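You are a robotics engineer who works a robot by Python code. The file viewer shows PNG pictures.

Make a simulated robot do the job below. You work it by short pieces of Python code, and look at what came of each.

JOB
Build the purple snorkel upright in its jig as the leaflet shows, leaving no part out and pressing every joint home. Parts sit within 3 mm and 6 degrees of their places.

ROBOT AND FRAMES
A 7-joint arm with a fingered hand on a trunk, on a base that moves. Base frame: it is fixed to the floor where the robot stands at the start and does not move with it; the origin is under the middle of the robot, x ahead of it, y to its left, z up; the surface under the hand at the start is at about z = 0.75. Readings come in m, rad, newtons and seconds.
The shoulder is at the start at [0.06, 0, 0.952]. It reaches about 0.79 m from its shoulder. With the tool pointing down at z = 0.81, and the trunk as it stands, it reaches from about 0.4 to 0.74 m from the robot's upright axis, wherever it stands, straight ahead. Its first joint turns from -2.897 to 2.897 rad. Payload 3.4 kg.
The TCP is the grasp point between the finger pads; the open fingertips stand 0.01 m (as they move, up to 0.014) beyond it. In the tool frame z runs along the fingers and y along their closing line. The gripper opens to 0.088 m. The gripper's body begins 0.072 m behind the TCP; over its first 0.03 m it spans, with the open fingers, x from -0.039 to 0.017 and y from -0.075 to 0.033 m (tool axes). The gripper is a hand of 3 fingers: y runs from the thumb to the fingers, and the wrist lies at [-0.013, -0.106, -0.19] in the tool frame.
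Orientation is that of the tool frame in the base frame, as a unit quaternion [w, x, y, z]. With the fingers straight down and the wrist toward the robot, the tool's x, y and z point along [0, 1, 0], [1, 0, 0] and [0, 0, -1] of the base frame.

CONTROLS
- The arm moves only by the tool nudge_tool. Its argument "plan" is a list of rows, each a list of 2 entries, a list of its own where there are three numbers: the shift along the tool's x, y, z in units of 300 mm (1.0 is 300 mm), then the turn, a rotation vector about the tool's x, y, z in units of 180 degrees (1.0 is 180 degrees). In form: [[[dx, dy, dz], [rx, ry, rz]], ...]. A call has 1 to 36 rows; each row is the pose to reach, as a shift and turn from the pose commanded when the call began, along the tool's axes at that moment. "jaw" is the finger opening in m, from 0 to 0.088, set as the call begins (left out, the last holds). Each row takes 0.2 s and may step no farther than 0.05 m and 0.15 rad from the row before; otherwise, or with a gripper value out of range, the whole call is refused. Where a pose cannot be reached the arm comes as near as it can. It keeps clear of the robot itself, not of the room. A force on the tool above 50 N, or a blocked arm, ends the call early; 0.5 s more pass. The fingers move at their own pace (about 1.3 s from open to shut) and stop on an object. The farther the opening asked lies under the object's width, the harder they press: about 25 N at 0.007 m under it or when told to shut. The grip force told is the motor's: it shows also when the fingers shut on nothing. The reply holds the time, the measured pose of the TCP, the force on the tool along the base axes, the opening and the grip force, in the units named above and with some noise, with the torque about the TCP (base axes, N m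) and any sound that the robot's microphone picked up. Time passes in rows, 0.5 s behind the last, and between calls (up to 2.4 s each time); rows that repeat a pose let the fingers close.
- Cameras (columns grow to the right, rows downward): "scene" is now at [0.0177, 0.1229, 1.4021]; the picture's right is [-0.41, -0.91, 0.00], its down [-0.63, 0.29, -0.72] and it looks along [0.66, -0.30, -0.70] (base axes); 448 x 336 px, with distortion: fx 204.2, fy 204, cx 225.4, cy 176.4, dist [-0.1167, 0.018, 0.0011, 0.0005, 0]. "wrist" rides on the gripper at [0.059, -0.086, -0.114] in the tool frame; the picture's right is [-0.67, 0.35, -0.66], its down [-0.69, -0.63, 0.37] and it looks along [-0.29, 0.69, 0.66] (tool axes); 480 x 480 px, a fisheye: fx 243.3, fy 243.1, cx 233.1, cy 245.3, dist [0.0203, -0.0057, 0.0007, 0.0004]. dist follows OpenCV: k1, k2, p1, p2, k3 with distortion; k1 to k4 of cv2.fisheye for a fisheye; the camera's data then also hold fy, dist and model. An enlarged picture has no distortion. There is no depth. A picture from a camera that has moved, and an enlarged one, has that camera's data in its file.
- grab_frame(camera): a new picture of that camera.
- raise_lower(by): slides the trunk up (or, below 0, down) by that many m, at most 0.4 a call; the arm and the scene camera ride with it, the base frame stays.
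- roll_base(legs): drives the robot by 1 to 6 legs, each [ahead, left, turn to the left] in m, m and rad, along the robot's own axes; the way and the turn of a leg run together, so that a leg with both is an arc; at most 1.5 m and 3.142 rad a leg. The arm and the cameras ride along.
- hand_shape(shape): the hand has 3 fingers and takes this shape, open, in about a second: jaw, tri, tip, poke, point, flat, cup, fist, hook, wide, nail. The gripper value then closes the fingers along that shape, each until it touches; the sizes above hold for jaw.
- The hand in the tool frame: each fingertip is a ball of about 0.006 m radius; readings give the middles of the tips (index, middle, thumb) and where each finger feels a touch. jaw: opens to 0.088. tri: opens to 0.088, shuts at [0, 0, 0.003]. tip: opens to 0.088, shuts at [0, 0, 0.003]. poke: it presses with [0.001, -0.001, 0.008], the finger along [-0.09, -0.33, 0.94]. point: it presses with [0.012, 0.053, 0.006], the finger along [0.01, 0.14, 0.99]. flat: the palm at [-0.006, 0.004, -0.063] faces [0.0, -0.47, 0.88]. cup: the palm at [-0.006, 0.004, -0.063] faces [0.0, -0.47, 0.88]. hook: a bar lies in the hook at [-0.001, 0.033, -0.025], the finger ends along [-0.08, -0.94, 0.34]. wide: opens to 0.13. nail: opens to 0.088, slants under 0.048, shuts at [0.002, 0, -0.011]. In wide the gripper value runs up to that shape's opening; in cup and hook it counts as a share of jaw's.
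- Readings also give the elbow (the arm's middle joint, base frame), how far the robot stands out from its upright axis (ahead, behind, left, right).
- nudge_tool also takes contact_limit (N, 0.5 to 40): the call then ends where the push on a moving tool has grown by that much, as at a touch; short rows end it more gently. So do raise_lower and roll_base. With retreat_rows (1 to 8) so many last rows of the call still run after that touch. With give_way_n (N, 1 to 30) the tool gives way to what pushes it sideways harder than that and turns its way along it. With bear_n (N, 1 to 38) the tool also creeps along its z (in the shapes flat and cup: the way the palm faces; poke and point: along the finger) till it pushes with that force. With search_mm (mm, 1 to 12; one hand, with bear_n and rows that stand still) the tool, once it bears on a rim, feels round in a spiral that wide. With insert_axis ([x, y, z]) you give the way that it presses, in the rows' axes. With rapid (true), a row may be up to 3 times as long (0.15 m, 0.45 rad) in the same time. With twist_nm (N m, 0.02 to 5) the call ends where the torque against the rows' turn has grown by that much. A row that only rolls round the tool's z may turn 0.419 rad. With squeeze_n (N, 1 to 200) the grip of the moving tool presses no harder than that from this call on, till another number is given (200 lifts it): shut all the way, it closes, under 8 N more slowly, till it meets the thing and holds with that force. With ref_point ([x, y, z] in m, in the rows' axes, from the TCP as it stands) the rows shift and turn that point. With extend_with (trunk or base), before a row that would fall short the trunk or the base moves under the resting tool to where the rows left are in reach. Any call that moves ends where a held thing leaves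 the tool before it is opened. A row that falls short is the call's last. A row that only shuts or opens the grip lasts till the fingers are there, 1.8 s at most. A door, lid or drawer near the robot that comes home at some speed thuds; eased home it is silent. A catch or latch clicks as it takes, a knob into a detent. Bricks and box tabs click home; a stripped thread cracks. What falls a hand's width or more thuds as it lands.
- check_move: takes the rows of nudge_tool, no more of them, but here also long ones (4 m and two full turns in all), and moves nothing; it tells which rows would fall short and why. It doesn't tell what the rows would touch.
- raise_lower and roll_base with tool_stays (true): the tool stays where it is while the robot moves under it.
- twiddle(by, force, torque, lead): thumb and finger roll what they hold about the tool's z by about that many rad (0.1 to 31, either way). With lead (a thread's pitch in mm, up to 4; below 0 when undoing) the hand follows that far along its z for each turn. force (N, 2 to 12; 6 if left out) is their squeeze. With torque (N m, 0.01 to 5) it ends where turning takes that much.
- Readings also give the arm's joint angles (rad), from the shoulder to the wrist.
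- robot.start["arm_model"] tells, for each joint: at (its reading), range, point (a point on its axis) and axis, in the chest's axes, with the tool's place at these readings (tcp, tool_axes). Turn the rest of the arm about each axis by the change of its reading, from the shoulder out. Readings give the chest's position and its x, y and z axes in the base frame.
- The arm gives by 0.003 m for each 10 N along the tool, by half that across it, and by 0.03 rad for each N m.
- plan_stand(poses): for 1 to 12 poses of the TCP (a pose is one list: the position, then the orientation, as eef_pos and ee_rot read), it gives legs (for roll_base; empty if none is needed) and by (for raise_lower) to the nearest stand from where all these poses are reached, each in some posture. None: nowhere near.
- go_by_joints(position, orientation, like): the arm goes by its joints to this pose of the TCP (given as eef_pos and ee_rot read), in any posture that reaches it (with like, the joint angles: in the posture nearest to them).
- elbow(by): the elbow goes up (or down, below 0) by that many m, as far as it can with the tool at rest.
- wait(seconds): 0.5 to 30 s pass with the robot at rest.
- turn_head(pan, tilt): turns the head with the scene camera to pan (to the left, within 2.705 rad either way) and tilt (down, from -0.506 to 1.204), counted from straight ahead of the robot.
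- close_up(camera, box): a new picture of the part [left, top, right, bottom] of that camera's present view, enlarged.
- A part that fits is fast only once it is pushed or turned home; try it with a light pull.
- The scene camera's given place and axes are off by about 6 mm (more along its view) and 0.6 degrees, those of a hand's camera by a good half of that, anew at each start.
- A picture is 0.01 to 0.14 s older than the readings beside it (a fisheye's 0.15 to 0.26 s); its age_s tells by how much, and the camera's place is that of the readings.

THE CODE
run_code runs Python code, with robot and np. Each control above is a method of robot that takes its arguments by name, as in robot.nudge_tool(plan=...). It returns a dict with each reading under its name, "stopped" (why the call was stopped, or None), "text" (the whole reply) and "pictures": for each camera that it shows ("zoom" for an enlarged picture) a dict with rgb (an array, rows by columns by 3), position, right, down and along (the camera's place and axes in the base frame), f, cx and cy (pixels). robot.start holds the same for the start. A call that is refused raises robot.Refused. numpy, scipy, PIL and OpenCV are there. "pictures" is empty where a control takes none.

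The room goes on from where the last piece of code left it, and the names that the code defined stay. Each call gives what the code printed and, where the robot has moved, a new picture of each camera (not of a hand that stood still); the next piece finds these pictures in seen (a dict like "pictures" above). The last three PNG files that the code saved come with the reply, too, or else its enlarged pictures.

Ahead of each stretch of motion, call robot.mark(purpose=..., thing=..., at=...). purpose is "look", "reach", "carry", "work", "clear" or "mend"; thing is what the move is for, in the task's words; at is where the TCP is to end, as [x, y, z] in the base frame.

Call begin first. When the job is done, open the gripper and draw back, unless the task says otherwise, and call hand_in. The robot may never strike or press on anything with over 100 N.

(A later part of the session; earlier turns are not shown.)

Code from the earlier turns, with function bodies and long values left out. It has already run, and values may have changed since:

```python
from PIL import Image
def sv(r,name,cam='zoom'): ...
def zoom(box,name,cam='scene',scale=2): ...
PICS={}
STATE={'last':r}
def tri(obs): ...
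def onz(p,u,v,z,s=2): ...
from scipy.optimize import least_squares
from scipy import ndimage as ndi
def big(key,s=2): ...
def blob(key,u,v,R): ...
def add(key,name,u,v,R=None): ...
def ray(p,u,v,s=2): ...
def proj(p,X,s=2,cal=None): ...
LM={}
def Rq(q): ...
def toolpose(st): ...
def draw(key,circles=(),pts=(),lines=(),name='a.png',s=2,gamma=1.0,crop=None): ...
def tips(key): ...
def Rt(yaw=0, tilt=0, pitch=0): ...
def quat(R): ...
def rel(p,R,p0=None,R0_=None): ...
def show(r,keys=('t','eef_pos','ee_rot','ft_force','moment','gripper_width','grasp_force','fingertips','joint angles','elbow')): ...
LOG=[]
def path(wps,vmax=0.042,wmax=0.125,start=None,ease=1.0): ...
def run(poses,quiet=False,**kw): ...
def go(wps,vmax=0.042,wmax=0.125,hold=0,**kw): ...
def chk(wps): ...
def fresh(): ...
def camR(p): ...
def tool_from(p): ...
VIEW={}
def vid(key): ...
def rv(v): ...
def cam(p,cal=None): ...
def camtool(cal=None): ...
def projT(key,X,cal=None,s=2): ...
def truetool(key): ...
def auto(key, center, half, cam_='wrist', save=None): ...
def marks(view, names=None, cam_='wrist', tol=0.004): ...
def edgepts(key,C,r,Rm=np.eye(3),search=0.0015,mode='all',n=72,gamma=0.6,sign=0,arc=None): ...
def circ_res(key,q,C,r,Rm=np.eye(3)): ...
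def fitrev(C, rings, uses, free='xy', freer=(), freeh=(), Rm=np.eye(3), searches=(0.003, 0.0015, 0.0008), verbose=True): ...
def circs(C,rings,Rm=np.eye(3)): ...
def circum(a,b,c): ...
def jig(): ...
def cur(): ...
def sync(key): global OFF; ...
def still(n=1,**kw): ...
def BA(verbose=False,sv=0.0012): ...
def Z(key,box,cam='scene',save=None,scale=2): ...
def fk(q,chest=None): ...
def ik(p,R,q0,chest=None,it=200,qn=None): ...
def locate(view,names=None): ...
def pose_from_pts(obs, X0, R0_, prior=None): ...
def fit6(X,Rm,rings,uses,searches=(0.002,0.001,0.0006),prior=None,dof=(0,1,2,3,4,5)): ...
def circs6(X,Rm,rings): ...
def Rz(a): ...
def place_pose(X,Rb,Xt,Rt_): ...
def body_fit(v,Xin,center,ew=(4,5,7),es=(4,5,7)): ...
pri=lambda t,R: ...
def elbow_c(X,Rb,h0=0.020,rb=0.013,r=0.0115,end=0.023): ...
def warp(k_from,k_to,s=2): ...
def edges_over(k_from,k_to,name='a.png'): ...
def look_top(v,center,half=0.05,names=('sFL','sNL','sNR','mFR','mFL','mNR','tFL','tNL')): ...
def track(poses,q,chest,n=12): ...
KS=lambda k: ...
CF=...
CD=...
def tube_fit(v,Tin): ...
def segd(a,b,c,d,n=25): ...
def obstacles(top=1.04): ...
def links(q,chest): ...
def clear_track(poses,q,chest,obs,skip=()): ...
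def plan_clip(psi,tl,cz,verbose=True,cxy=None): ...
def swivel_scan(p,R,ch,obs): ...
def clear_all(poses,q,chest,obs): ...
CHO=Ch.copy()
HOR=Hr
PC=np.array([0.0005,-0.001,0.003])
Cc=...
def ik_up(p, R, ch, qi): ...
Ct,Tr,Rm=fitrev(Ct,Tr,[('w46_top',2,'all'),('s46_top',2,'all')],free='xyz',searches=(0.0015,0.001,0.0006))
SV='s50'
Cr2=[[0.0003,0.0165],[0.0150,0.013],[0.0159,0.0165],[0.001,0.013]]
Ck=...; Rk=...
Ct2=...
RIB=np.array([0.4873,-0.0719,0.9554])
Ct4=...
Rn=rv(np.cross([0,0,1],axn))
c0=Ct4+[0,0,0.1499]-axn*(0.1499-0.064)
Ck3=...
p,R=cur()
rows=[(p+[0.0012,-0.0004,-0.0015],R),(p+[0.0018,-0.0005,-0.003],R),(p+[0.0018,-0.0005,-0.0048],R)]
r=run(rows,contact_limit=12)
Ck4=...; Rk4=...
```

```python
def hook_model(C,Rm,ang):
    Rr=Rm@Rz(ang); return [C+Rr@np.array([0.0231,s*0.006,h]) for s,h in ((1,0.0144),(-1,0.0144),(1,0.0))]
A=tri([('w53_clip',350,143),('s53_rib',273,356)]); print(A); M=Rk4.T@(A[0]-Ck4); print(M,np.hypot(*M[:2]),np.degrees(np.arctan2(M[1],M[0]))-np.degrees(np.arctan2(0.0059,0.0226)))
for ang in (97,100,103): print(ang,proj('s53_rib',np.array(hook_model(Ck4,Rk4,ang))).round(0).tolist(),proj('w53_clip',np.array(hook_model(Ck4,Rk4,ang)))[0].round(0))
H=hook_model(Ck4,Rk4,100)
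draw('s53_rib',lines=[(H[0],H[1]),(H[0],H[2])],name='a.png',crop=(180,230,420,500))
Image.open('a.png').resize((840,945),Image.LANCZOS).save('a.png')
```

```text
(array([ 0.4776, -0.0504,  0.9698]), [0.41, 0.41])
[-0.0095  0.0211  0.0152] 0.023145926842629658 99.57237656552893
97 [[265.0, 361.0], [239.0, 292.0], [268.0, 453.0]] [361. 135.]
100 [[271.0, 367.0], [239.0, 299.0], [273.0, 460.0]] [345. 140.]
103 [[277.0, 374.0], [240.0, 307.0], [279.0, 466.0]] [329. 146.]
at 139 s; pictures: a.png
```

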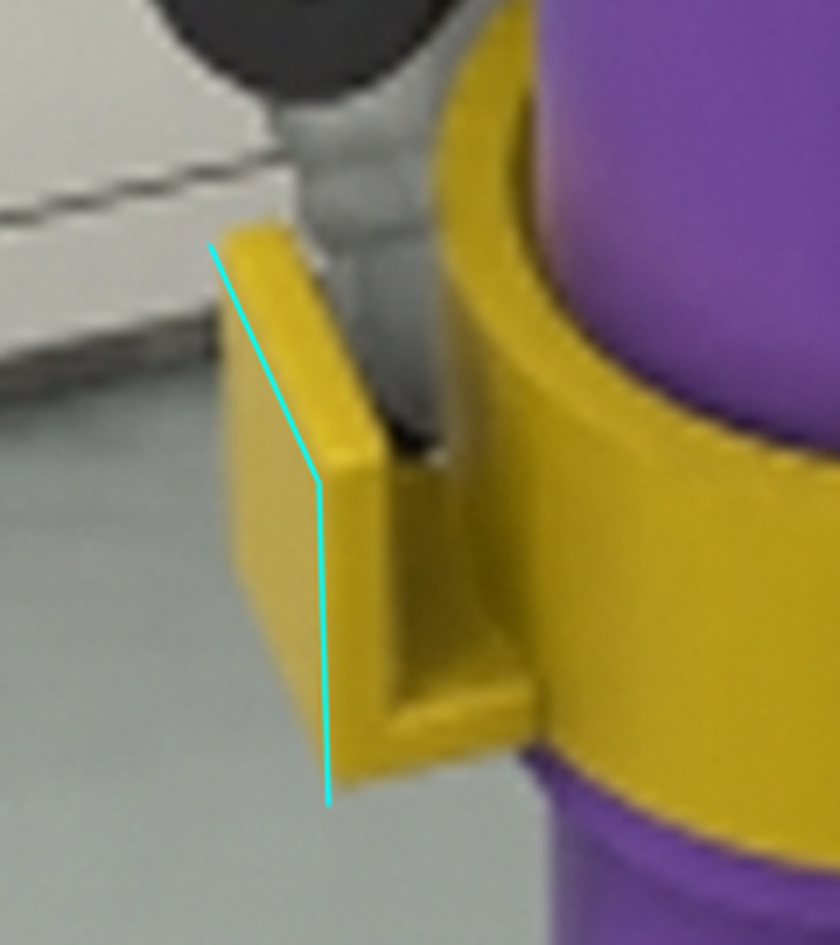

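```python
ZM=LM['rNL'][2]
Ch,Hr,_=fitrev([CHO[0],CHO[1],ZM],HOR,[('w47_hous',2,'all'),('w39_housing',2,'all'),('s39_housing',2,'all')],free='xy',freer=(2,),freeh=(2,),searches=(0.002,0.001,0.0006)); CHO=Ch.copy()
chest=np.array(STATE['last']['chest position']); q0=np.array(STATE['last']['joint angles'])
for yaw in (0,15,30,45):
    print(yaw,[ (lambda b:(b[0].round(2).tolist(),round(b[1],3)))(ik_up(np.array(P_),Rt(yaw,0),chest,[0.3,0.4,0,2,1,0.5,-1.5])) for P_ in ([0.515,-0.263,0.785],[0.54,-0.322,0.775],[0.597,-0.253,0.775])])
p,R=cur(); YH=25
GH=CHO+[0,0,0.0275]-Rt(YH,0)@PC
wps=[(p+[0.036,-0.024,0.012],R),(np.array([0.535,-0.18,0.94]),Rt(43,16)),(GH+[0,0,0.09],Rt(YH+3,2)),(GH+[0,0,0.04],Rt(YH,0))]
def obstacles2(top=1.04,have=('hous','float','dome')):
    o=obstacles(top); return {k:v for k,v in o.items() if k not in('hous','float','dome') or k in have}
ps=path(wps); q=clear_all(ps[2:],q0,chest,obstacles2()); print(len(ps)); chk(wps)
```

```text
C [ 0.5147 -0.2627  0.7548] rings [[0.5, 16.0], [37.0, 15.9], [36.8, 18.9]] axis [0. 0. 1.] med mm [(72, 0.05), (63, 0.11), (72, 0.1)]
0 [([0.31, 0.2, -0.09, 2.18, 1.03, 0.29, -1.32], np.float64(0.036)), ([0.62, 0.37, 0.11, 1.97, 0.89, 0.34, -1.3], np.float64(0.049)), ([0.27, 0.45, -0.02, 1.85, 0.71, 0.28, -0.92], np.float64(0.049))]
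15 [([0.41, 0.25, -0.05, 2.11, 1.04, 0.49, -1.59], np.float64(0.061)), ([0.48, 0.43, -0.1, 1.88, 1.01, 0.6, -1.61], np.float64(0.075)), ([0.28, 0.5, -0.08, 1.78, 0.93, 0.49, -1.36], np.float64(0.066))]
30 [([0.47, 0.32, -0.04, 2.0, 0.97, 0.69, -1.76], np.float64(0.085)), ([0.53, 0.51, -0.08, 1.76, 0.93, 0.8, -1.77], np.float64(0.095)), ([0.36, 0.56, -0.04, 1.67, 0.89, 0.69, -1.56], np.float64(0.085))]
45 [([0.5, 0.41, -0.03, 1.88, 0.87, 0.88, -1.89], np.float64(0.104)), ([0.56, 0.6, -0.06, 1.61, 0.83, 0.99, -1.89], np.float64(0.101)), ([0.4, 0.65, -0.02, 1.52, 0.82, 0.89, -1.71], np.float64(0.093))]
0 [-0.34  0.52 -0.87  1.36  1.12  1.72 -1.27] 0.0 0.086 [ 0.538 -0.268  1.13 ]
4 [-0.4   0.36 -1.06  1.75  1.02  1.25 -1.51] 0.0 0.082 [ 0.453 -0.333  1.091]
7 [-0.43  0.37 -1.03  2.    1.19  0.91 -1.72] 0.0 0.087 [ 0.425 -0.319  1.015]
[(('thb', 'hous'), (0.019, 7)), (('idx', 'hous'), (0.023, 7)), (('idx', 'dome'), (0.04, 7)), (('idx', 'tube'), (0.041, 0)), (('thb', 'tube'), (0.053, 0)), (('thb', 'float'), (0.056, 7)), (('idx', 'float'), (0.06, 7)), (('hand', 'tube'), (0.063, 0)), (('idx', 'flange'), (0.071, 3))]
10
every row is in reach
fingertips at the last pose, as now bent (base frame): [[0.532, -0.256, 0.816], [0.518, -0.27, 0.868], [0.498, -0.269, 0.817]]
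at 139 s; pictures: scene, wrist
```

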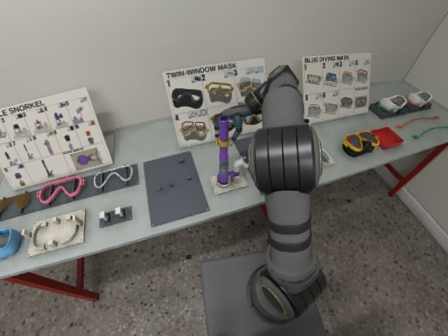

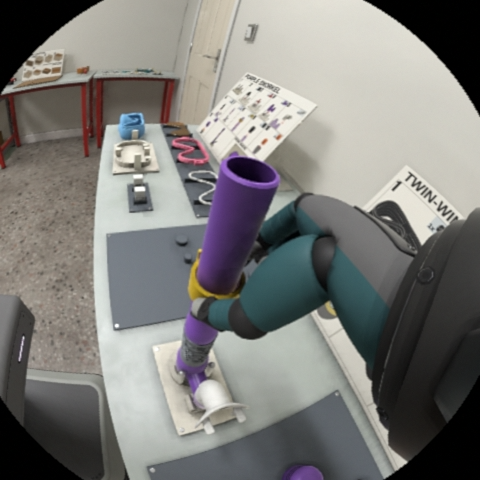

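```python
p,R=cur()
robot.mark(purpose='clear',thing='yellow clip',at=(p+[0.036,-0.024,0.025]).round(4).tolist())
r=run([(p+[0.0003,-0.0002,0.0045],R),(p+[0.0005,-0.0003,0.0075],R)])
if r['ft_force'][2]<6 and r['ft_force'][2]>-2:
    p,R=cur()
    r=run([(p,R),(p+[0,0,0.002],R),(p+[0.008,-0.005,0.010],R),(p+[0.022,-0.0145,0.018],R),(p+[0.036,-0.024,0.02],R)],jaw=0.044)
VIEW['s54']=VIEW[SV]; auto('s54_rib',RIB+[0,0,0.006],0.035,cam_='scene'); H=hook_model(Ck4,Rk4,100)
draw('s54_rib',circs(Ck4,Cr2,Rk4)[:1],lines=[(H[0],H[1]),(H[0],H[2])],name='a.png')
```

```text
t: 139.8
eef_pos: [0.4877, -0.0733, 0.9619]
ee_rot: [-0.251, 0.266, 0.927, 0.087]
ft_force: [-0.7, -0.1, 4.7]
moment: [-0.02, 0.04, -0.03]
gripper_width: 0.0212
grasp_force: 25.1
fingertips: [[0.0002, 0.0171, 0.0028], [-0.007, -0.0019, -0.049], [-0.0007, -0.0195, 0.0011]]
touch: [[0.0002, 0.0155, 0.0031], -, [-0.0005, -0.0157, 0.0023]]
joint angles: [-0.478, 0.401, -0.838, 1.543, 1.065, 1.698, -1.26]
elbow: [0.2324, -0.1173, 1.1566]
joints allow a turn about the tool's z of: [2.618, -0.698]
rows 2 err mm [-3.   0.4 -5.2] deg [-0.288   0.1975  0.0962]
t: 142.3
eef_pos: [0.5242, -0.0969, 0.9813]
ee_rot: [-0.252, 0.265, 0.927, 0.087]
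ft_force: [0.0, 0.1, -0.4]
moment: [0.0, -0.02, 0.01]
gripper_width: 0.0446
grasp_force: 0.1
fingertips: [[0.0005, 0.028, 0.0048], [-0.0074, -0.0035, -0.04], [-0.0004, -0.0293, 0.002]]
joint angles: [-0.307, 0.562, -0.798, 1.262, 1.155, 1.84, -1.203]
elbow: [0.2686, -0.1279, 1.1346]
joints allow a turn about the tool's z of: [2.269, -0.349]
rows 5 err mm [ 0.5  0.4 -0.6] deg [0.0592 0.0962 0.1161]
at 142 s; pictures: scene, wrist, a.png
```

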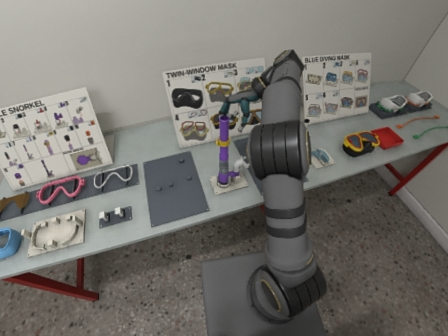

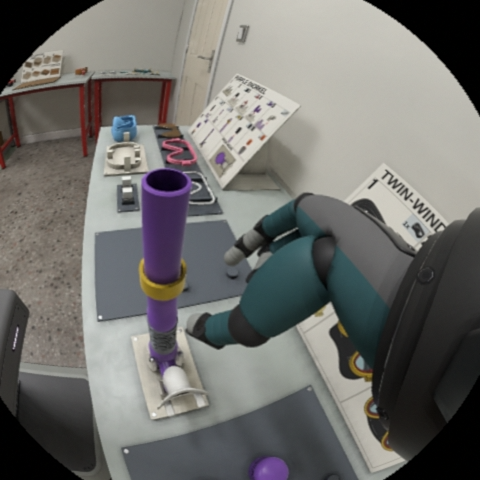

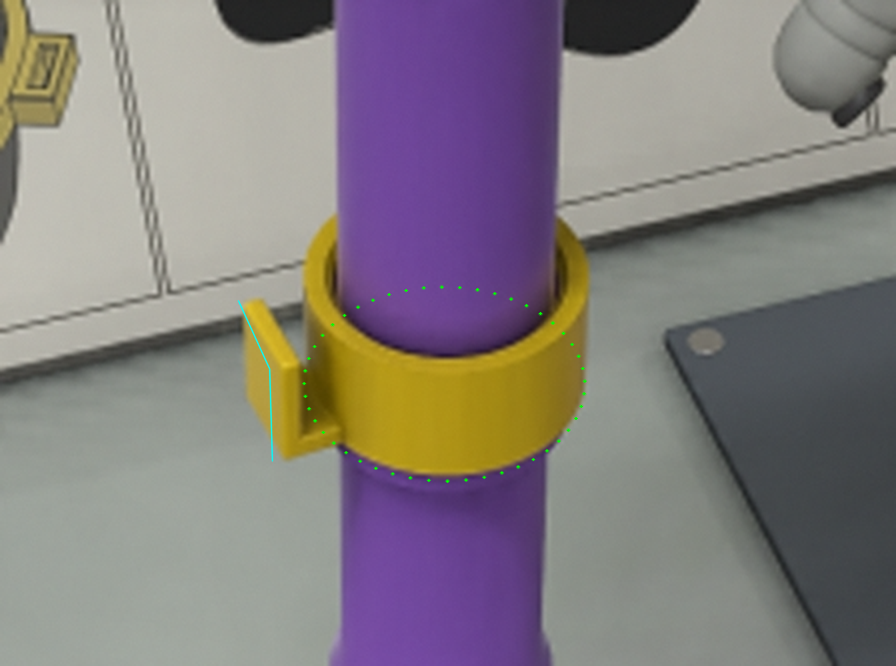

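```python
look_top('54',RIB+[0,0,0.03],0.065,names=('mNR','mNL','mFL','rFL','uN','rNL','sFL','sNL','sNR','sFR'))
Ct6,_,_=fitrev(Ct2,Tr,[('w54_held',2,'all'),('s54_held',2,'all')],free='xyz',searches=(0.002,0.001,0.0006))
auto('w54_clip',c0+[0.001,0,0.008],0.03); auto('s54_clip',c0+[0.001,0,0.008],0.026,cam_='scene')
Ck5,_,Rk5=fitrev(Ck4+[0.001,-0.0005,0.0],Cr2,[('s54_clip',0,'near'),('s54_clip',2,'near'),('w54_clip',2,'near'),('w54_clip',0,'near')],free='xyzt',Rm=Rk4,searches=(0.001,0.0007,0.0005))
H=hook_model(Ck5,Rk5,100)
draw('s54_clip',circs(Ck5,Cr2,Rk5),lines=[(H[0],H[1]),(H[0],H[2])],name='a.png'); draw('w54_clip',circs(Ck5,Cr2,Rk5),name='b.png')
```

```text
[('mNR', [2.3, -1.8], 0.99), ('mNL', [2.3, -1.9], 0.89), ('mFL', [2.6, -1.8], 0.94), ('rFL', [2.3, -2.1], 0.92), ('rNL', [2.0, -1.8], 0.95)]
cost 139.2 rms 0.36 cam in tool [ 0.0547 -0.0841 -0.1131] jig [ 0.4875 -0.0713  0.7586] -80.1009001577424 mat 0.7545
OFF mm [-1.8215  1.5858 -0.1577] rot diff deg [-0.1199  0.0312  0.022 ]
C [ 0.488  -0.0722  0.8905] rings [[59.9, 14.6], [64.2, 14.9], [149.9, 10.3], [149.9, 10.2]] axis [0. 0. 1.] med mm [(72, 0.04), (72, 0.1)]
C [ 0.4881 -0.0719  0.9544] rings [[0.3, 16.5], [15.0, 13.0], [15.9, 16.5], [1.0, 13.0]] axis [0.004 0.001 1.   ] med mm [(32, 0.18), (32, 0.04), (29, 0.05), (29, 0.05)]
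at 142 s; pictures: a.png, b.png
```

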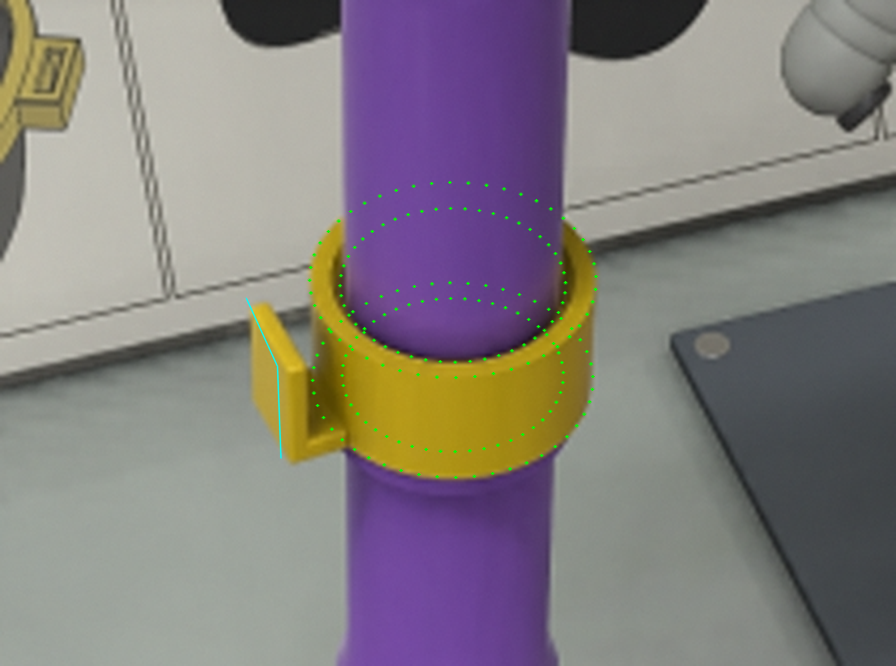

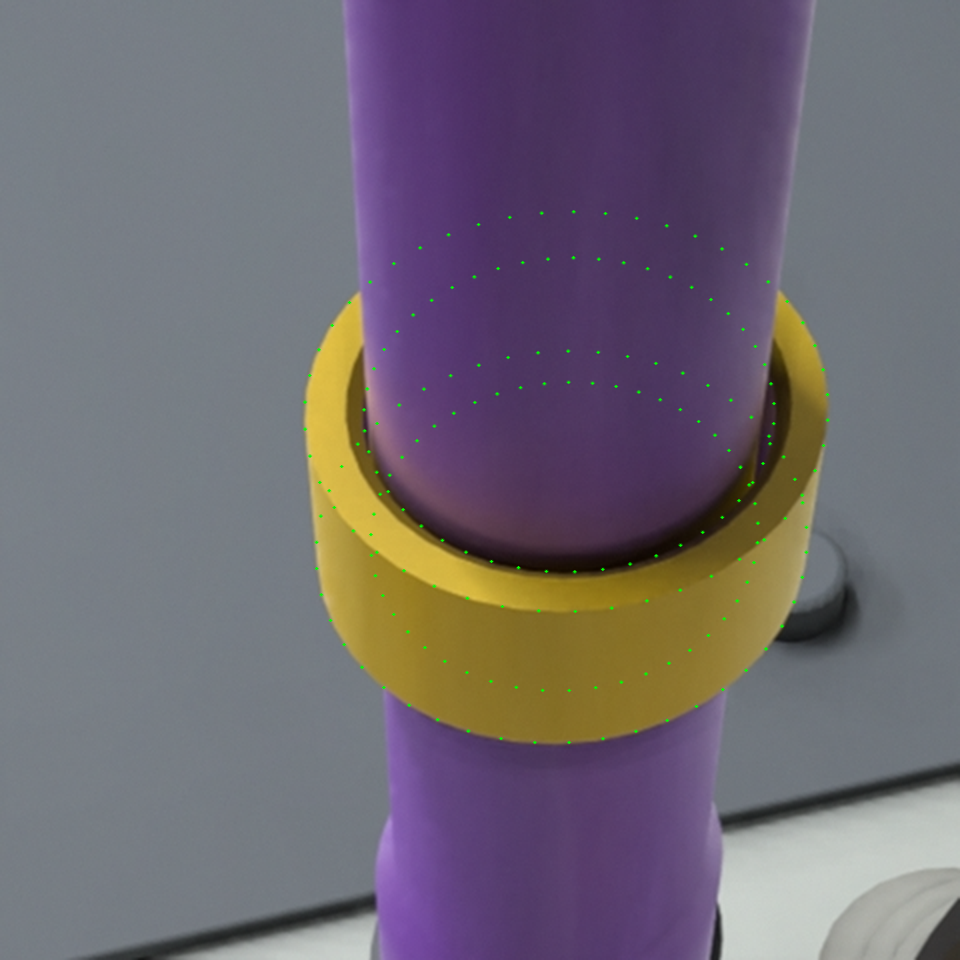

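```python
from scipy.spatial import ConvexHull
def hook_corners(C,Rm,ang,gm):
    ri,ro,w,h=gm; Rr=Rm@Rz(ang)
    return np.array([C+Rr@np.array([x,y,z]) for x in (ri,ro) for y in (-w,w) for z in (0,h)])
def ymask(key):
    im=big(key).astype(float); return (im[...,0]-im[...,2])/(im[...,0]+im[...,2]+10)
def hook_edges(key,C,Rm,ang,gm,se=8):
    Y=ymask(key); uv=proj(key,hook_corners(C,Rm,ang,gm)); hv=ConvexHull(uv).vertices; cen=uv.mean(0); out=[]
    for a,b in zip(hv,np.roll(hv,-1)):
        d=uv[b]-uv[a]; L=np.linalg.norm(d)
        if L<25: continue
        n=np.array([d[1],-d[0]])/L; n*=np.sign(n@(uv[a]-cen))
        for t in np.linspace(0.25,0.75,7):
            P=uv[a]+t*d; s=np.arange(-se,se+.1,0.5); v=ndi.map_coordinates(Y,[P[1]+s*n[1],P[0]+s*n[0]],order=1)
            if v[:3].mean()>0.4 and v[-3:].mean()<0.15:
                lev=(v.max()+v[-3:].mean())/2; k=np.where(v>lev)[0][-1]
                if k+1<len(s): out.append((a,b,P+n*(s[k]+0.5*(v[k]-lev)/(v[k]-v[k+1]))))
    return out
def hook_res(key,E,C,Rm,ang,gm):
    uv=proj(key,hook_corners(C,Rm,ang,gm)); sc=np.linalg.norm(C-cam(key)[0])/PICS[key]['f']/2*1e3
    return np.array([np.cross(np.r_[uv[b]-uv[a],0],np.r_[P-uv[a],0])[2]/np.linalg.norm(uv[b]-uv[a])*sc for a,b,P in E])
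Ck50,_,Rk50=fitrev(Ck,Cr2,[('w50_held',2,'all'),('s50_held',2,'far'),('s50_held',0,'near'),('w50_held',3,'far'),('s50_held',1,'all')],free='xyzt',Rm=Rk,searches=(0.0012,0.0006))
Ck46,_,_=fitrev(Cc,Cr2,[('w46_clip',2,'all'),('s46_clip',2,'all'),('w47_clip',2,'far')],free='xyz',searches=(0.0012,0.0006))
sets=[(['w46_clip','s46_clip','w47_clip'],Ck46,np.eye(3),-81.5),(['w50_held','s50_held'],Ck50,Rk50,102.),(['s54_clip','s54_rib'],Ck5,Rk5,104.5)]
x=np.array([20.6,23.0,6.0,14.6]+[s[3] for s in sets])
for se in (12,8,6):
    EE=[[(k,hook_edges(k,s[1],s[2],x[4+i],x[:4]*1e-3,se)) for k in s[0]] for i,s in enumerate(sets)]
    f=lambda x:np.concatenate([hook_res(k,E,s[1],s[2],x[4+i],x[:4]*1e-3) for i,s in enumerate(sets) for k,E in EE[i] if len(E)]+[[0.05*(x[0]-20.6)]])
    sol=least_squares(f,x,loss='soft_l1',f_scale=0.1); x=sol.x
print(x.round(2),np.sqrt(np.mean(sol.fun**2)),[[len(E) for k,E in e] for e in EE]); HGM=x[:4]*1e-3
print([hook_res(k,E,Ck5,Rk5,x[6],HGM).round(2) for k,E in EE[2]])
```

```text
C [ 0.486  -0.0726  1.0546] rings [[0.3, 16.5], [15.0, 13.0], [15.9, 16.5], [1.0, 13.0]] axis [0.011 0.026 1.   ] med mm [(63, 0.08), (34, 0.09), (30, 0.24), (36, 0.02), (72, 0.08)]
C [ 0.481  -0.3324  0.7544] rings [[0.3, 16.5], [15.0, 13.0], [15.9, 16.5], [1.0, 13.0]] axis [0. 0. 1.] med mm [(72, 0.01), (72, 0.07), (30, 0.06)]
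[ 20.61  22.86   5.79  14.75 -81.75 102.73 103.71] 0.08712172269877379 [[13, 15, 17], [16, 17], [21, 21]]
[array([-0.01, -0.01, -0.1 , -0.01,  0.  , -0.01, -0.04,  0.16,  0.12,  0.08,  0.06,  0.04,  0.01,  0.  , -0.06, -0.03, -0.02, -0.  , -0.01, -0.09,
       -0.07]), array([ 0.  , -0.04, -0.08, -0.04, -0.05, -0.01, -0.04,  0.18,  0.09,  0.08,  0.05,  0.06,  0.01,  0.01,  0.01,  0.03,  0.01, -0.01, -0.05, -0.13,
       -0.1 ])]
at 142 s; pictures: none, as the robot has not moved
```

```python
ZM=LM['rNL'][2]
Ch,Hr,_=fitrev([CHO[0],CHO[1],ZM],HOR,[('w47_hous',2,'all'),('w39_housing',2,'all'),('s39_housing',2,'all')],free='xy',freer=(2,),freeh=(2,),searches=(0.002,0.001,0.0006)); CHO=Ch.copy()
GH=CHO+[0,0,0.0285]-Rt(YH,0)@PC
robot.mark(purpose='reach',thing='black float housing',at=GH.round(4).tolist())
wps=[(np.array([0.535,-0.18,0.95]),Rt(43,16)),(GH+[0,0,0.09],Rt(YH+3,2)),(GH+[0,0,0.035],Rt(YH,0))]
q=clear_all(path(wps),np.array(STATE['last']['joint angles']),chest,obstacles2())
r=go(wps,hold=2,jaw=0.056)
locate('w55',['rNL','rNR','rFL','tFL','tNL','qA','qB','sFR','sNR'])
auto('w55_hous',CHO+[0,0,0.025],0.035); draw('w55_hous',circs(CHO,HOR),name='a.png',gamma=0.6)
```

```text
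C [ 0.5149 -0.2628  0.7546] rings [[0.5, 16.0], [37.0, 15.9], [36.8, 18.9]] axis [0. 0. 1.] med mm [(72, 0.04), (63, 0.11), (72, 0.1)]
0 [-0.32  0.54 -0.81  1.29  1.14  1.81 -1.22] 0.0 0.084 [ 0.551 -0.253  1.137]
4 [-0.38  0.38 -1.01  1.63  1.01  1.37 -1.43] 0.0 0.084 [ 0.474 -0.32   1.113]
8 [-0.4   0.37 -1.    2.01  1.19  0.9  -1.73] 0.0 0.09 [ 0.425 -0.319  1.011]
[(('thb', 'hous'), (0.016, 8)), (('idx', 'hous'), (0.019, 8)), (('idx', 'tube'), (0.027, 0)), (('thb', 'tube'), (0.032, 0)), (('idx', 'dome'), (0.037, 8)), (('hand', 'tube'), (0.049, 0)), (('thb', 'float'), (0.053, 8)), (('idx', 'float'), (0.058, 8)), (('hand', 'hous'), (0.074, 8))]
t: 144.6
eef_pos: [0.5207, -0.2656, 0.8223]
ee_rot: [0.001, 0.535, 0.845, 0.001]
ft_force: [-0.3, 0.0, 0.1]
mean force: [0.33, -0.42, -0.58]
moment: [0.02, 0.0, 0.03]
gripper_width: 0.056
grasp_force: 0.1
fingertips: [[-0.0001, 0.0336, 0.0036], [-0.0074, -0.0035, -0.04], [-0.0001, -0.0353, 0.0029]]
joint angles: [-0.408, 0.412, -1.028, 1.983, 1.223, 0.932, -1.74]
elbow: [0.2346, -0.1325, 1.1592]
joints allow a turn about the tool's z of: [3.84, -2.094]
rows 11 err mm [ 2.8979 -1.1683  1.0923] deg [ 0.0351 -0.1582  0.3212]
[('rNL', [-0.0, -0.1], 0.99), ('rNR', [-0.2, -0.2], 0.83), ('rFL', [0.3, -0.1], 0.89), ('tFL', [-0.1, -0.5], 0.93), ('tNL', [-0.2, -0.4], 0.92), ('sNR', [0.1, 0.0], 0.88)]
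cost 140.4 rms 0.36 cam in tool [ 0.0547 -0.0841 -0.1131] jig [ 0.4875 -0.0713  0.7586] -80.10227822646054 mat 0.7545
OFF mm [ 0.088   0.2176 -0.2138] rot diff deg [-0.1195  0.0905 -0.1345]
at 145 s; pictures: scene, wrist, a.png
```

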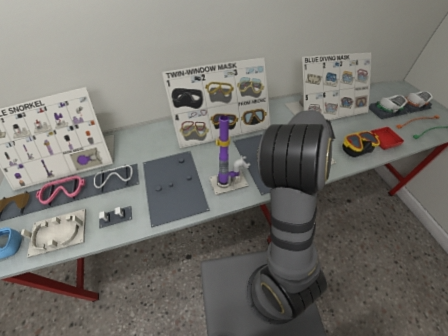

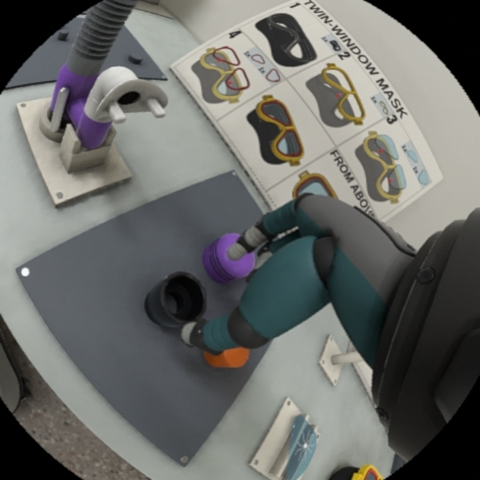

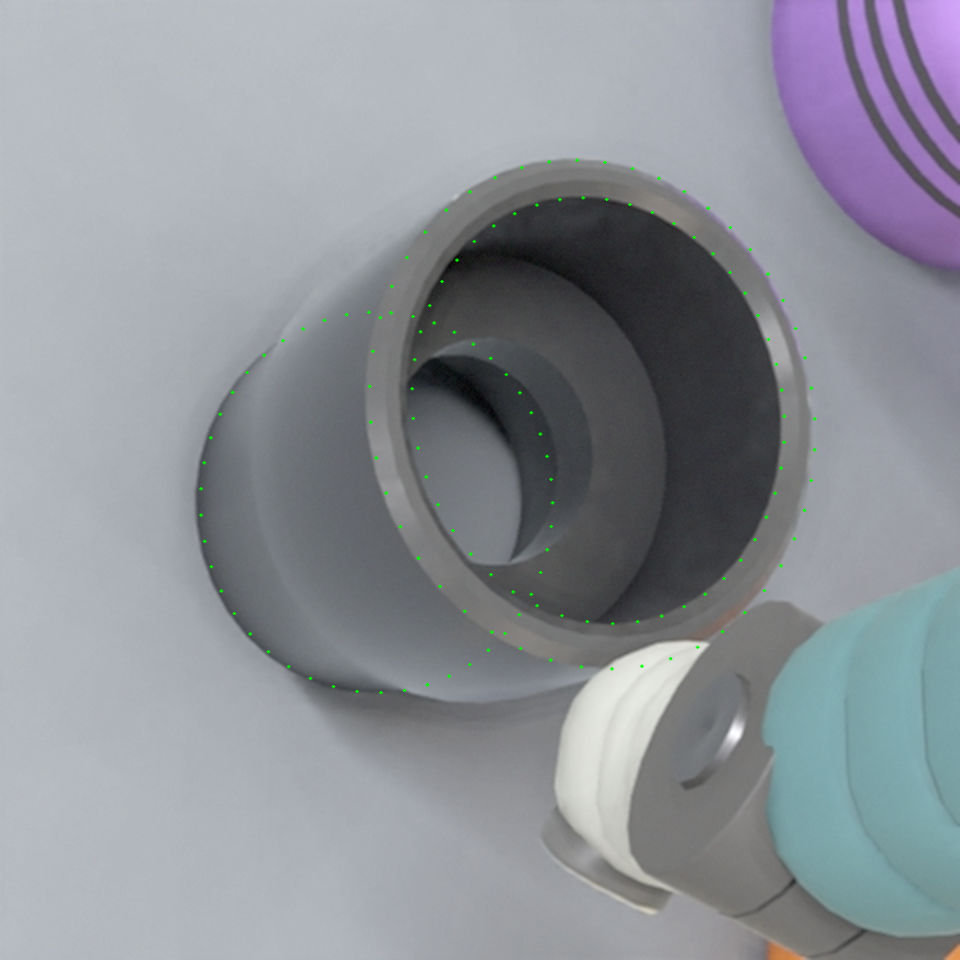

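```python
HR=[[0.0005,0.016],[0.036,0.0158],[0.0366,0.0189],[0.017,0.0158],[0.017,0.009],[0.012,0.009]]
Ch,HR,_=fitrev(CHO,HR,[('w47_hous',2,'all'),('w55_hous',2,'far'),('w55_hous',1,'all'),('w47_hous',1,'all'),('w55_hous',0,'near')],free='xy',freer=(0,1,2),freeh=(1,2),searches=(0.001,0.0006))
_,HR,_=fitrev(Ch,HR,[('w47_hous',3,'all'),('w55_hous',3,'far'),('w47_hous',4,'all'),('w55_hous',4,'far'),('w55_hous',5,'far')],free='',freer=(3,4),freeh=(3,4,5),searches=(0.0015,0.001,0.0006))
draw('w55_hous',circs(Ch,HR),name='a.png',gamma=0.6)
auto('w55_dome',[CD[0],CD[1],0.77],0.035); auto('w55_float',[CF[0],CF[1],0.77],0.03); auto('w55_jig',[0.49,-0.095,0.81],0.065,save='b.png')
```

```text
C [ 0.5149 -0.2629  0.7546] rings [[0.5, 16.4], [36.2, 16.0], [36.2, 19.0], [17.0, 15.8], [17.0, 9.0], [12.0, 9.0]] axis [0. 0. 1.] med mm [(71, 0.04), (37, 0.15), (72, 0.18), (72, 0.03), (28, 0.09)]
C [ 0.5149 -0.2629  0.7546] rings [[0.5, 16.4], [36.2, 16.0], [36.2, 19.0], [19.3, 16.0], [13.8, 8.9], [13.6, 9.0]] axis [0. 0. 1.] med mm [(72, 0.16), (35, 0.11), (72, 0.01), (34, 0.1), (34, 0.09)]
at 145 s; pictures: a.png, b.png
```

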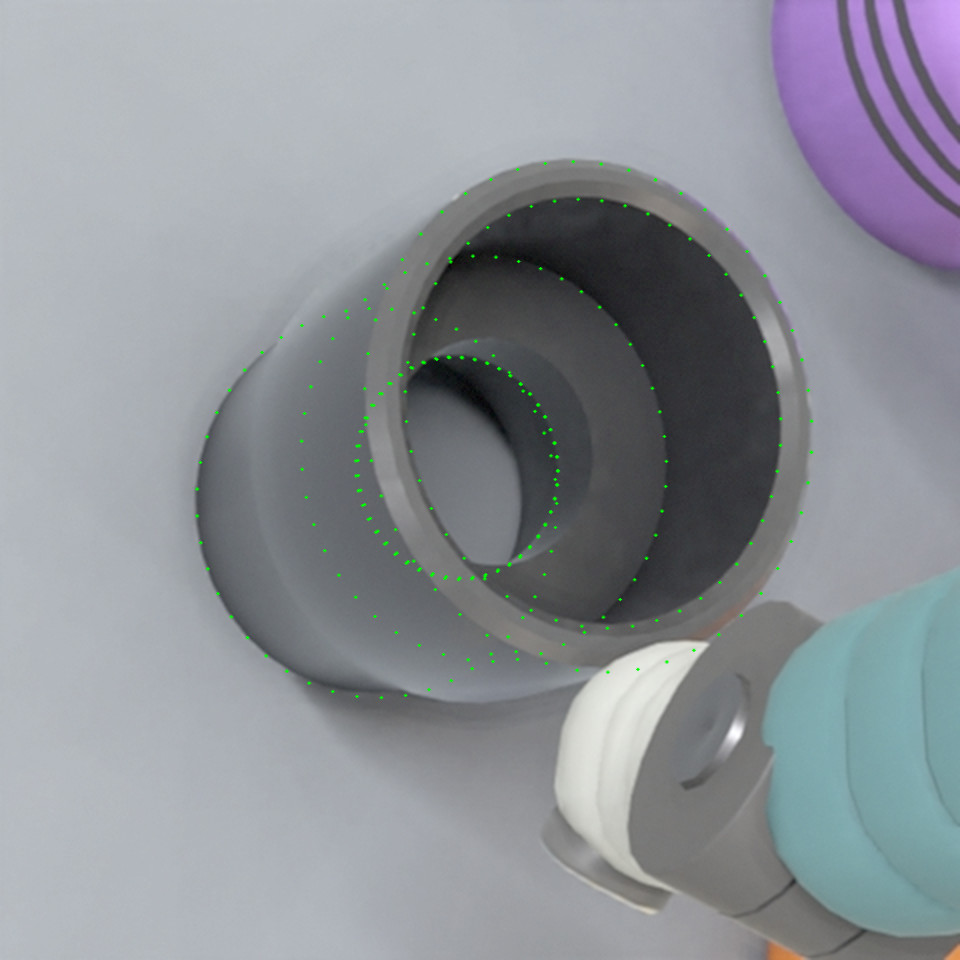

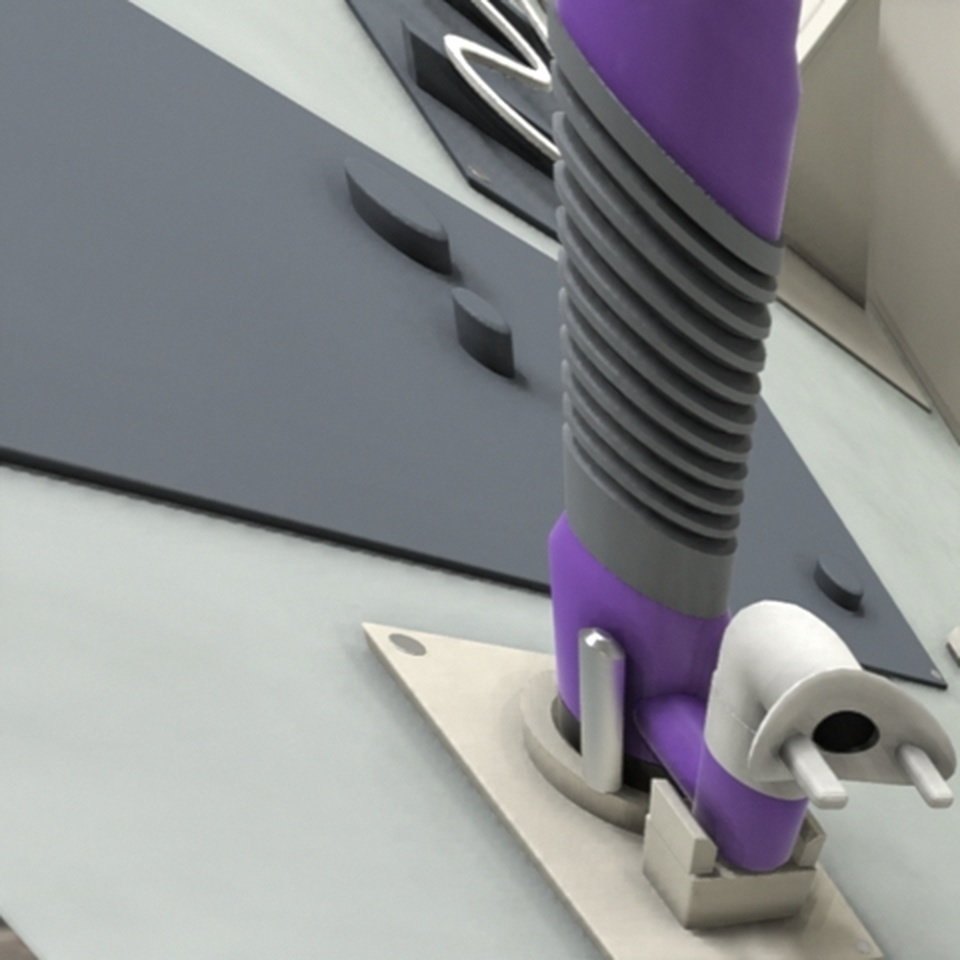

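```python
CHO=Ch.copy(); HR[4]=[0.019,0.009]
GH=CHO+[0,0,0.029]-Rt(YH,0)@PC
r=go([(GH+[0,0,0.02],Rt(YH,0)),(GH,Rt(YH,0))],vmax=0.02,hold=1)
locate('w56',['rNL','rNR','rFL','tFL','tNL','qA','qB','sFR','sNR'])
auto('w56_hous',CHO+[0,0,0.025],0.042)
pt,Rtt=truetool('w56_hous'); print('offset to target mm',(GH-pt)*1e3)
draw('w56_hous',circs(CHO,HR[:3]),pts=[(pt+Rtt@np.array(t),0.006) for t in r['fingertips']],name='a.png',gamma=0.6)
```

```text
t: 145.8
eef_pos: [0.5153, -0.2623, 0.7857]
ee_rot: [0.002, 0.539, 0.842, 0.0]
ft_force: [0.1, 0.7, 0.4]
moment: [0.0, 0.01, 0.01]
gripper_width: 0.056
grasp_force: 0.2
fingertips: [[-0.0001, 0.0336, 0.0036], [-0.0074, -0.0035, -0.04], [-0.0001, -0.0353, 0.0029]]
joint angles: [-0.351, 0.468, -0.949, 2.044, 1.347, 0.888, -1.869]
elbow: [0.2463, -0.1331, 1.1514]
joints allow a turn about the tool's z of: [4.014, -2.793]
rows 5 err mm [-0.6204  0.8171 -1.0638] deg [-0.1232 -0.1933 -0.2501]
[('rNL', [-0.3, -0.7], 0.98), ('rNR', [-0.4, -0.1], 0.85), ('rFL', [-1.3, -1.0], 0.92), ('tFL', [-1.0, 0.2], 0.91), ('tNL', [-0.7, 0.1], 0.9), ('sNR', [-0.4, -0.9], 0.9)]
cost 141.1 rms 0.36 cam in tool [ 0.0547 -0.0841 -0.1131] jig [ 0.4875 -0.0713  0.7586] -80.10296471305035 mat 0.7545
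OFF mm [0.2562 0.4982 0.4993] rot diff deg [0.046  0.0488 0.0018]
offset to target mm [ 0.4523 -1.0977  0.3508]
at 146 s; pictures: scene, wrist, a.png
```

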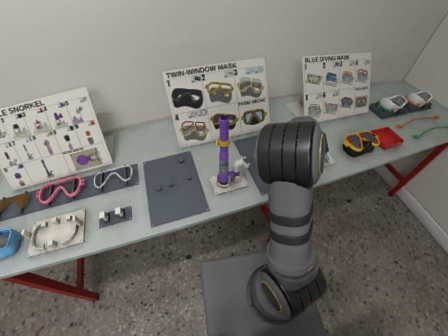

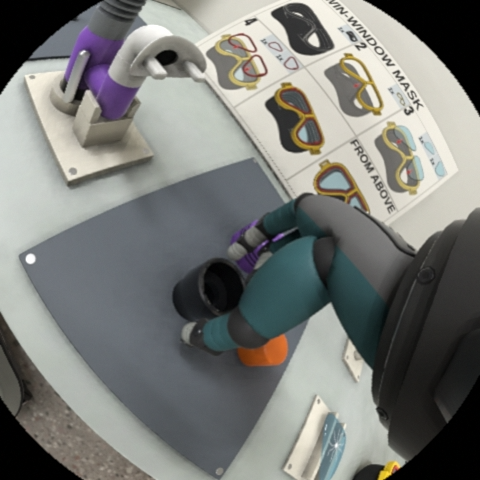

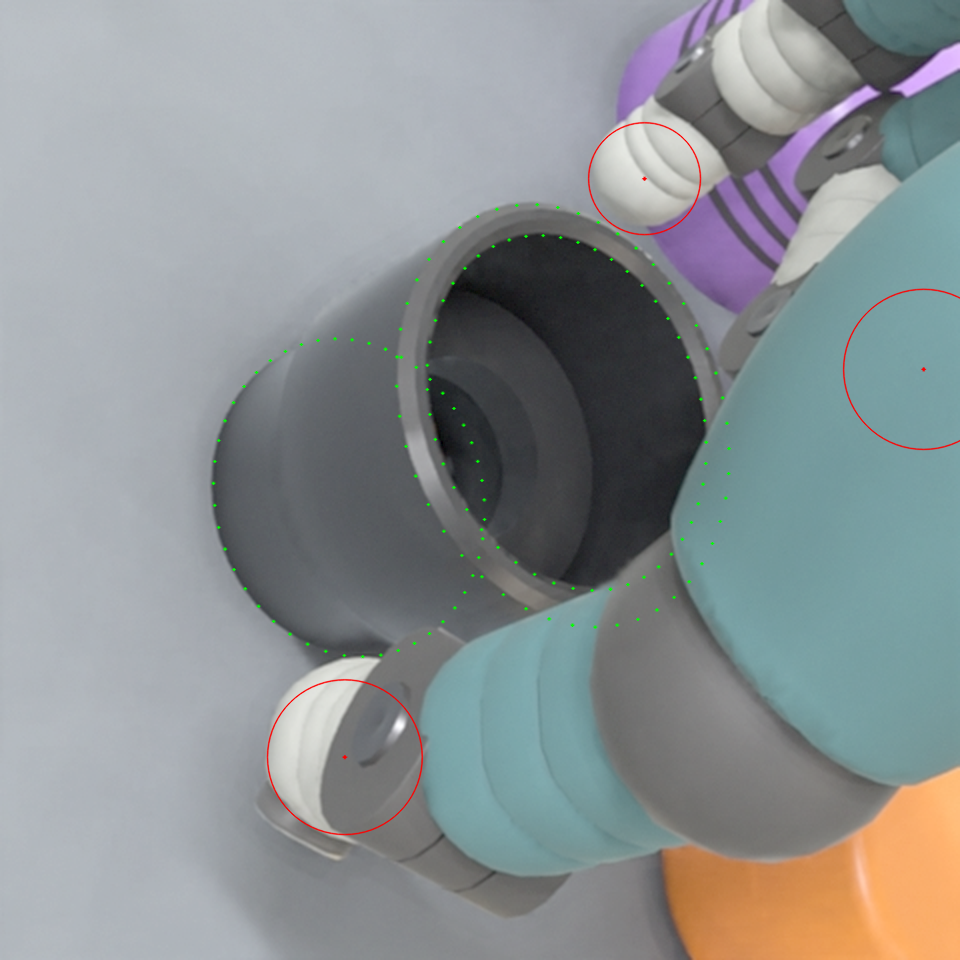

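```python
p,R=cur()
r=run([(GH,R)]*4,jaw=0,squeeze_n=12)
locate('w57',['rNL','rNR','rFL','tFL','tNL','qA','qB','sFR','sNR'])
auto('w57_hous',CHO+[0,0,0.025],0.042)
Ck,_,Rk=fitrev(CHO,HR,[('w57_hous',2,'all'),('w57_hous',1,'all'),('w57_hous',0,'near')],free='xyt',searches=(0.0012,0.0006))
draw('w57_hous',circs(Ck,HR[:3],Rk),name='a.png',gamma=0.6)
pt,Rtt=truetool('w57_hous'); HOU_T=Rtt.T@(Ck-pt); HOU_R=Rtt.T@Rk; print(HOU_T)
```

```text
t: 147.2
eef_pos: [0.5167, -0.2625, 0.7854]
ee_rot: [0.002, 0.539, 0.842, 0.001]
ft_force: [-1.5, 0.1, -0.2]
mean force: [0.08, -0.23, -0.16]
moment: [0.01, 0.01, -0.01]
gripper_width: 0.0331
grasp_force: 11.7
fingertips: [[0.0008, 0.0217, 0.0035], [-0.0074, -0.0035, -0.04], [0.0, -0.0247, 0.0022]]
touch: [[0.0003, 0.0177, 0.0042], -, [0.0012, -0.0193, 0.0024]]
joint angles: [-0.349, 0.468, -0.949, 2.04, 1.346, 0.89, -1.866]
elbow: [0.2463, -0.1331, 1.1514]
joints allow a turn about the tool's z of: [4.014, -2.793]
rows 4 err mm [ 0.9477  0.8977 -0.6508] deg [ 0.0965 -0.0618  0.0002]
[('rNL', [0.6, 0.2], 0.99), ('rNR', [0.9, 0.0], 0.85), ('rFL', [0.9, 0.6], 0.91), ('tFL', [1.1, 0.2], 0.91), ('tNL', [1.1, 0.0], 0.9), ('sNR', [0.7, 0.3], 0.88)]
cost 142.1 rms 0.36 cam in tool [ 0.0548 -0.0841 -0.1131] jig [ 0.4875 -0.0713  0.7586] -80.09921878420597 mat 0.7545
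OFF mm [-0.7022 -0.2581 -0.1469] rot diff deg [-0.0779  0.1037 -0.0404]
C [ 0.5156 -0.2624  0.7546] rings [[0.5, 16.4], [36.2, 16.0], [36.2, 19.0], [19.3, 16.0], [19.0, 9.0], [13.6, 9.0]] axis [0.007 0.001 1.   ] med mm [(50, 0.06), (61, 0.08), (27, 0.12)]
[ 0.0006 -0.0003  0.0307]
at 147 s; pictures: scene, wrist, a.png
```

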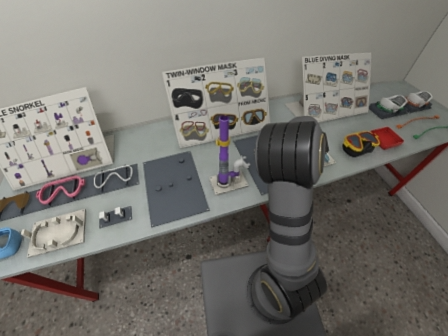

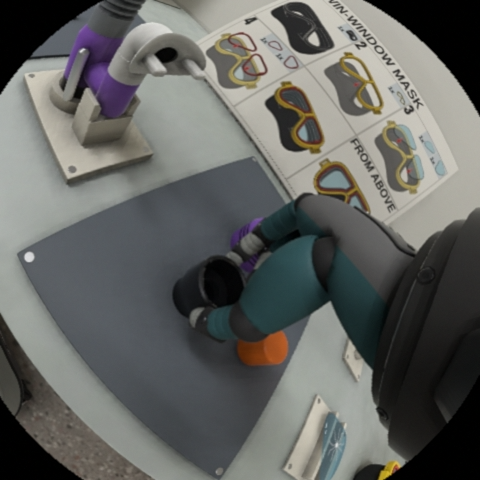

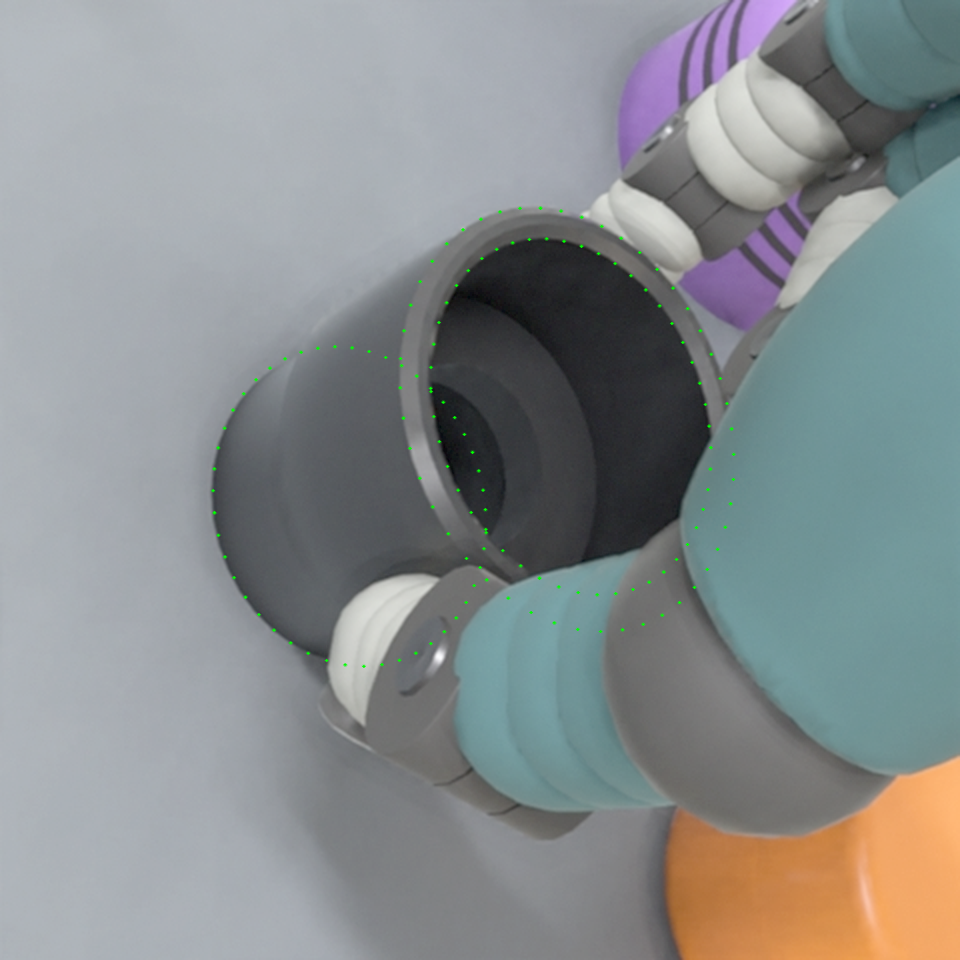

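```python
TTOP=Ct6+[0,0,0.1499]; p,R=cur()
Rh=Rz(-5)@rv(np.cross(Rk[:,2],[0,0,1]))@R
ptar=TTOP+[0,0,0.012]-Rh@HOU_T
robot.mark(purpose='carry',thing='black float housing',at=(ptar-[0,0,0.025]).round(4).tolist())
wps=[(p+[0,0,0.012],R),(p+[0,0,0.05],R),(np.array([0.505,-0.225,1.02]),Rh),(ptar+[0.003,-0.04,0.018],Rh),(ptar,Rh)]
ps=[(p+[0,0,0.006],R),(p+[0,0,0.018],R)]+path(wps[1:],start=(p+[0,0,0.018],R))[1:]
print([np.round(a+b@HOU_T-TTOP,3).tolist() for a,b in ps])
q=clear_all(ps,np.array(r['joint angles']),chest,obstacles2(have=('float','dome')))
r=run(ps+[ps[-1]]*2)
look_top('58',TTOP+[0,0,0.02],0.045,names=('mNR','mNL','mFL','mFR','rFL','rNL','rNR','sFL','sNL','sNR','sFR'))
pt,Rtt=truetool('w58_held')
Ck,_,Rk=fitrev(pt+Rtt@HOU_T,HR,[('w58_held',2,'all'),('w58_held',1,'all'),('w58_held',0,'near'),('s58_held',0,'near'),('s58_held',2,'far'),('s58_held',1,'all')],free='xyzt',Rm=Rtt@HOU_R,searches=(0.0012,0.0006))
draw('w58_held',circs(Ck,HR[:3],Rk)+circs(Ct6,Tr[2:3]),name='a.png',gamma=0.7); draw('s58_held',circs(Ck,HR[:3],Rk)+circs(Ct6,Tr[2:3]),name='b.png',gamma=0.7)
```

```text
[[0.028, -0.19, -0.28], [0.028, -0.19, -0.268], [0.027, -0.19, -0.216], [0.026, -0.186, -0.178], [0.024, -0.18, -0.14], [0.022, -0.171, -0.103], [0.018, -0.159, -0.066], [0.015, -0.141, -0.033], [0.011, -0.114, -0.005], [0.007, -0.083, 0.017], [0.004, -0.047, 0.03], [0.001, -0.011, 0.019], [0.0, 0.0, 0.012]]
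0 [-0.36  0.45 -0.96  2.04  1.33  0.89 -1.85] 0.0 0.1 [ 0.424 -0.319  0.981]
4 [-0.76  0.05 -1.25  1.88  0.69  0.91 -1.21] 0.0 0.037 [ 0.418 -0.304  1.12 ]
8 [-0.75 -0.24 -0.85  1.61  0.12  1.1  -0.51] 0.0 0.067 [ 0.402 -0.234  1.255]
12 [-0.78 -0.24 -0.53  1.61 -0.06  1.09 -0.12] 0.0 0.086 [ 0.391 -0.12   1.272]
[(('idx', 'dome'), (0.021, 0)), (('thb', 'tube'), (0.03, 12)), (('idx', 'tube'), (0.032, 12)), (('thb', 'float'), (0.041, 0)), (('idx', 'float'), (0.046, 0)), (('hand', 'float'), (0.068, 0)), (('thb', 'dome'), (0.073, 0)), (('hand', 'flange'), (0.079, 0)), (('idx', 'flange'), (0.083, 0))]
Traceback (most recent call last):
  File "code134", line 9, in <module>
    r=run(ps+[ps[-1]]*2)
  File "code14", line 25, in run
    r=robot.nudge_tool(plan=rows,**kw); STATE['last']=r; LOG.append({k:v for k,v in r.items() if k!='pictures'})
Refused: row 3 steps farther than a row can; nothing moved
at 147 s; pictures: scene, wrist
```

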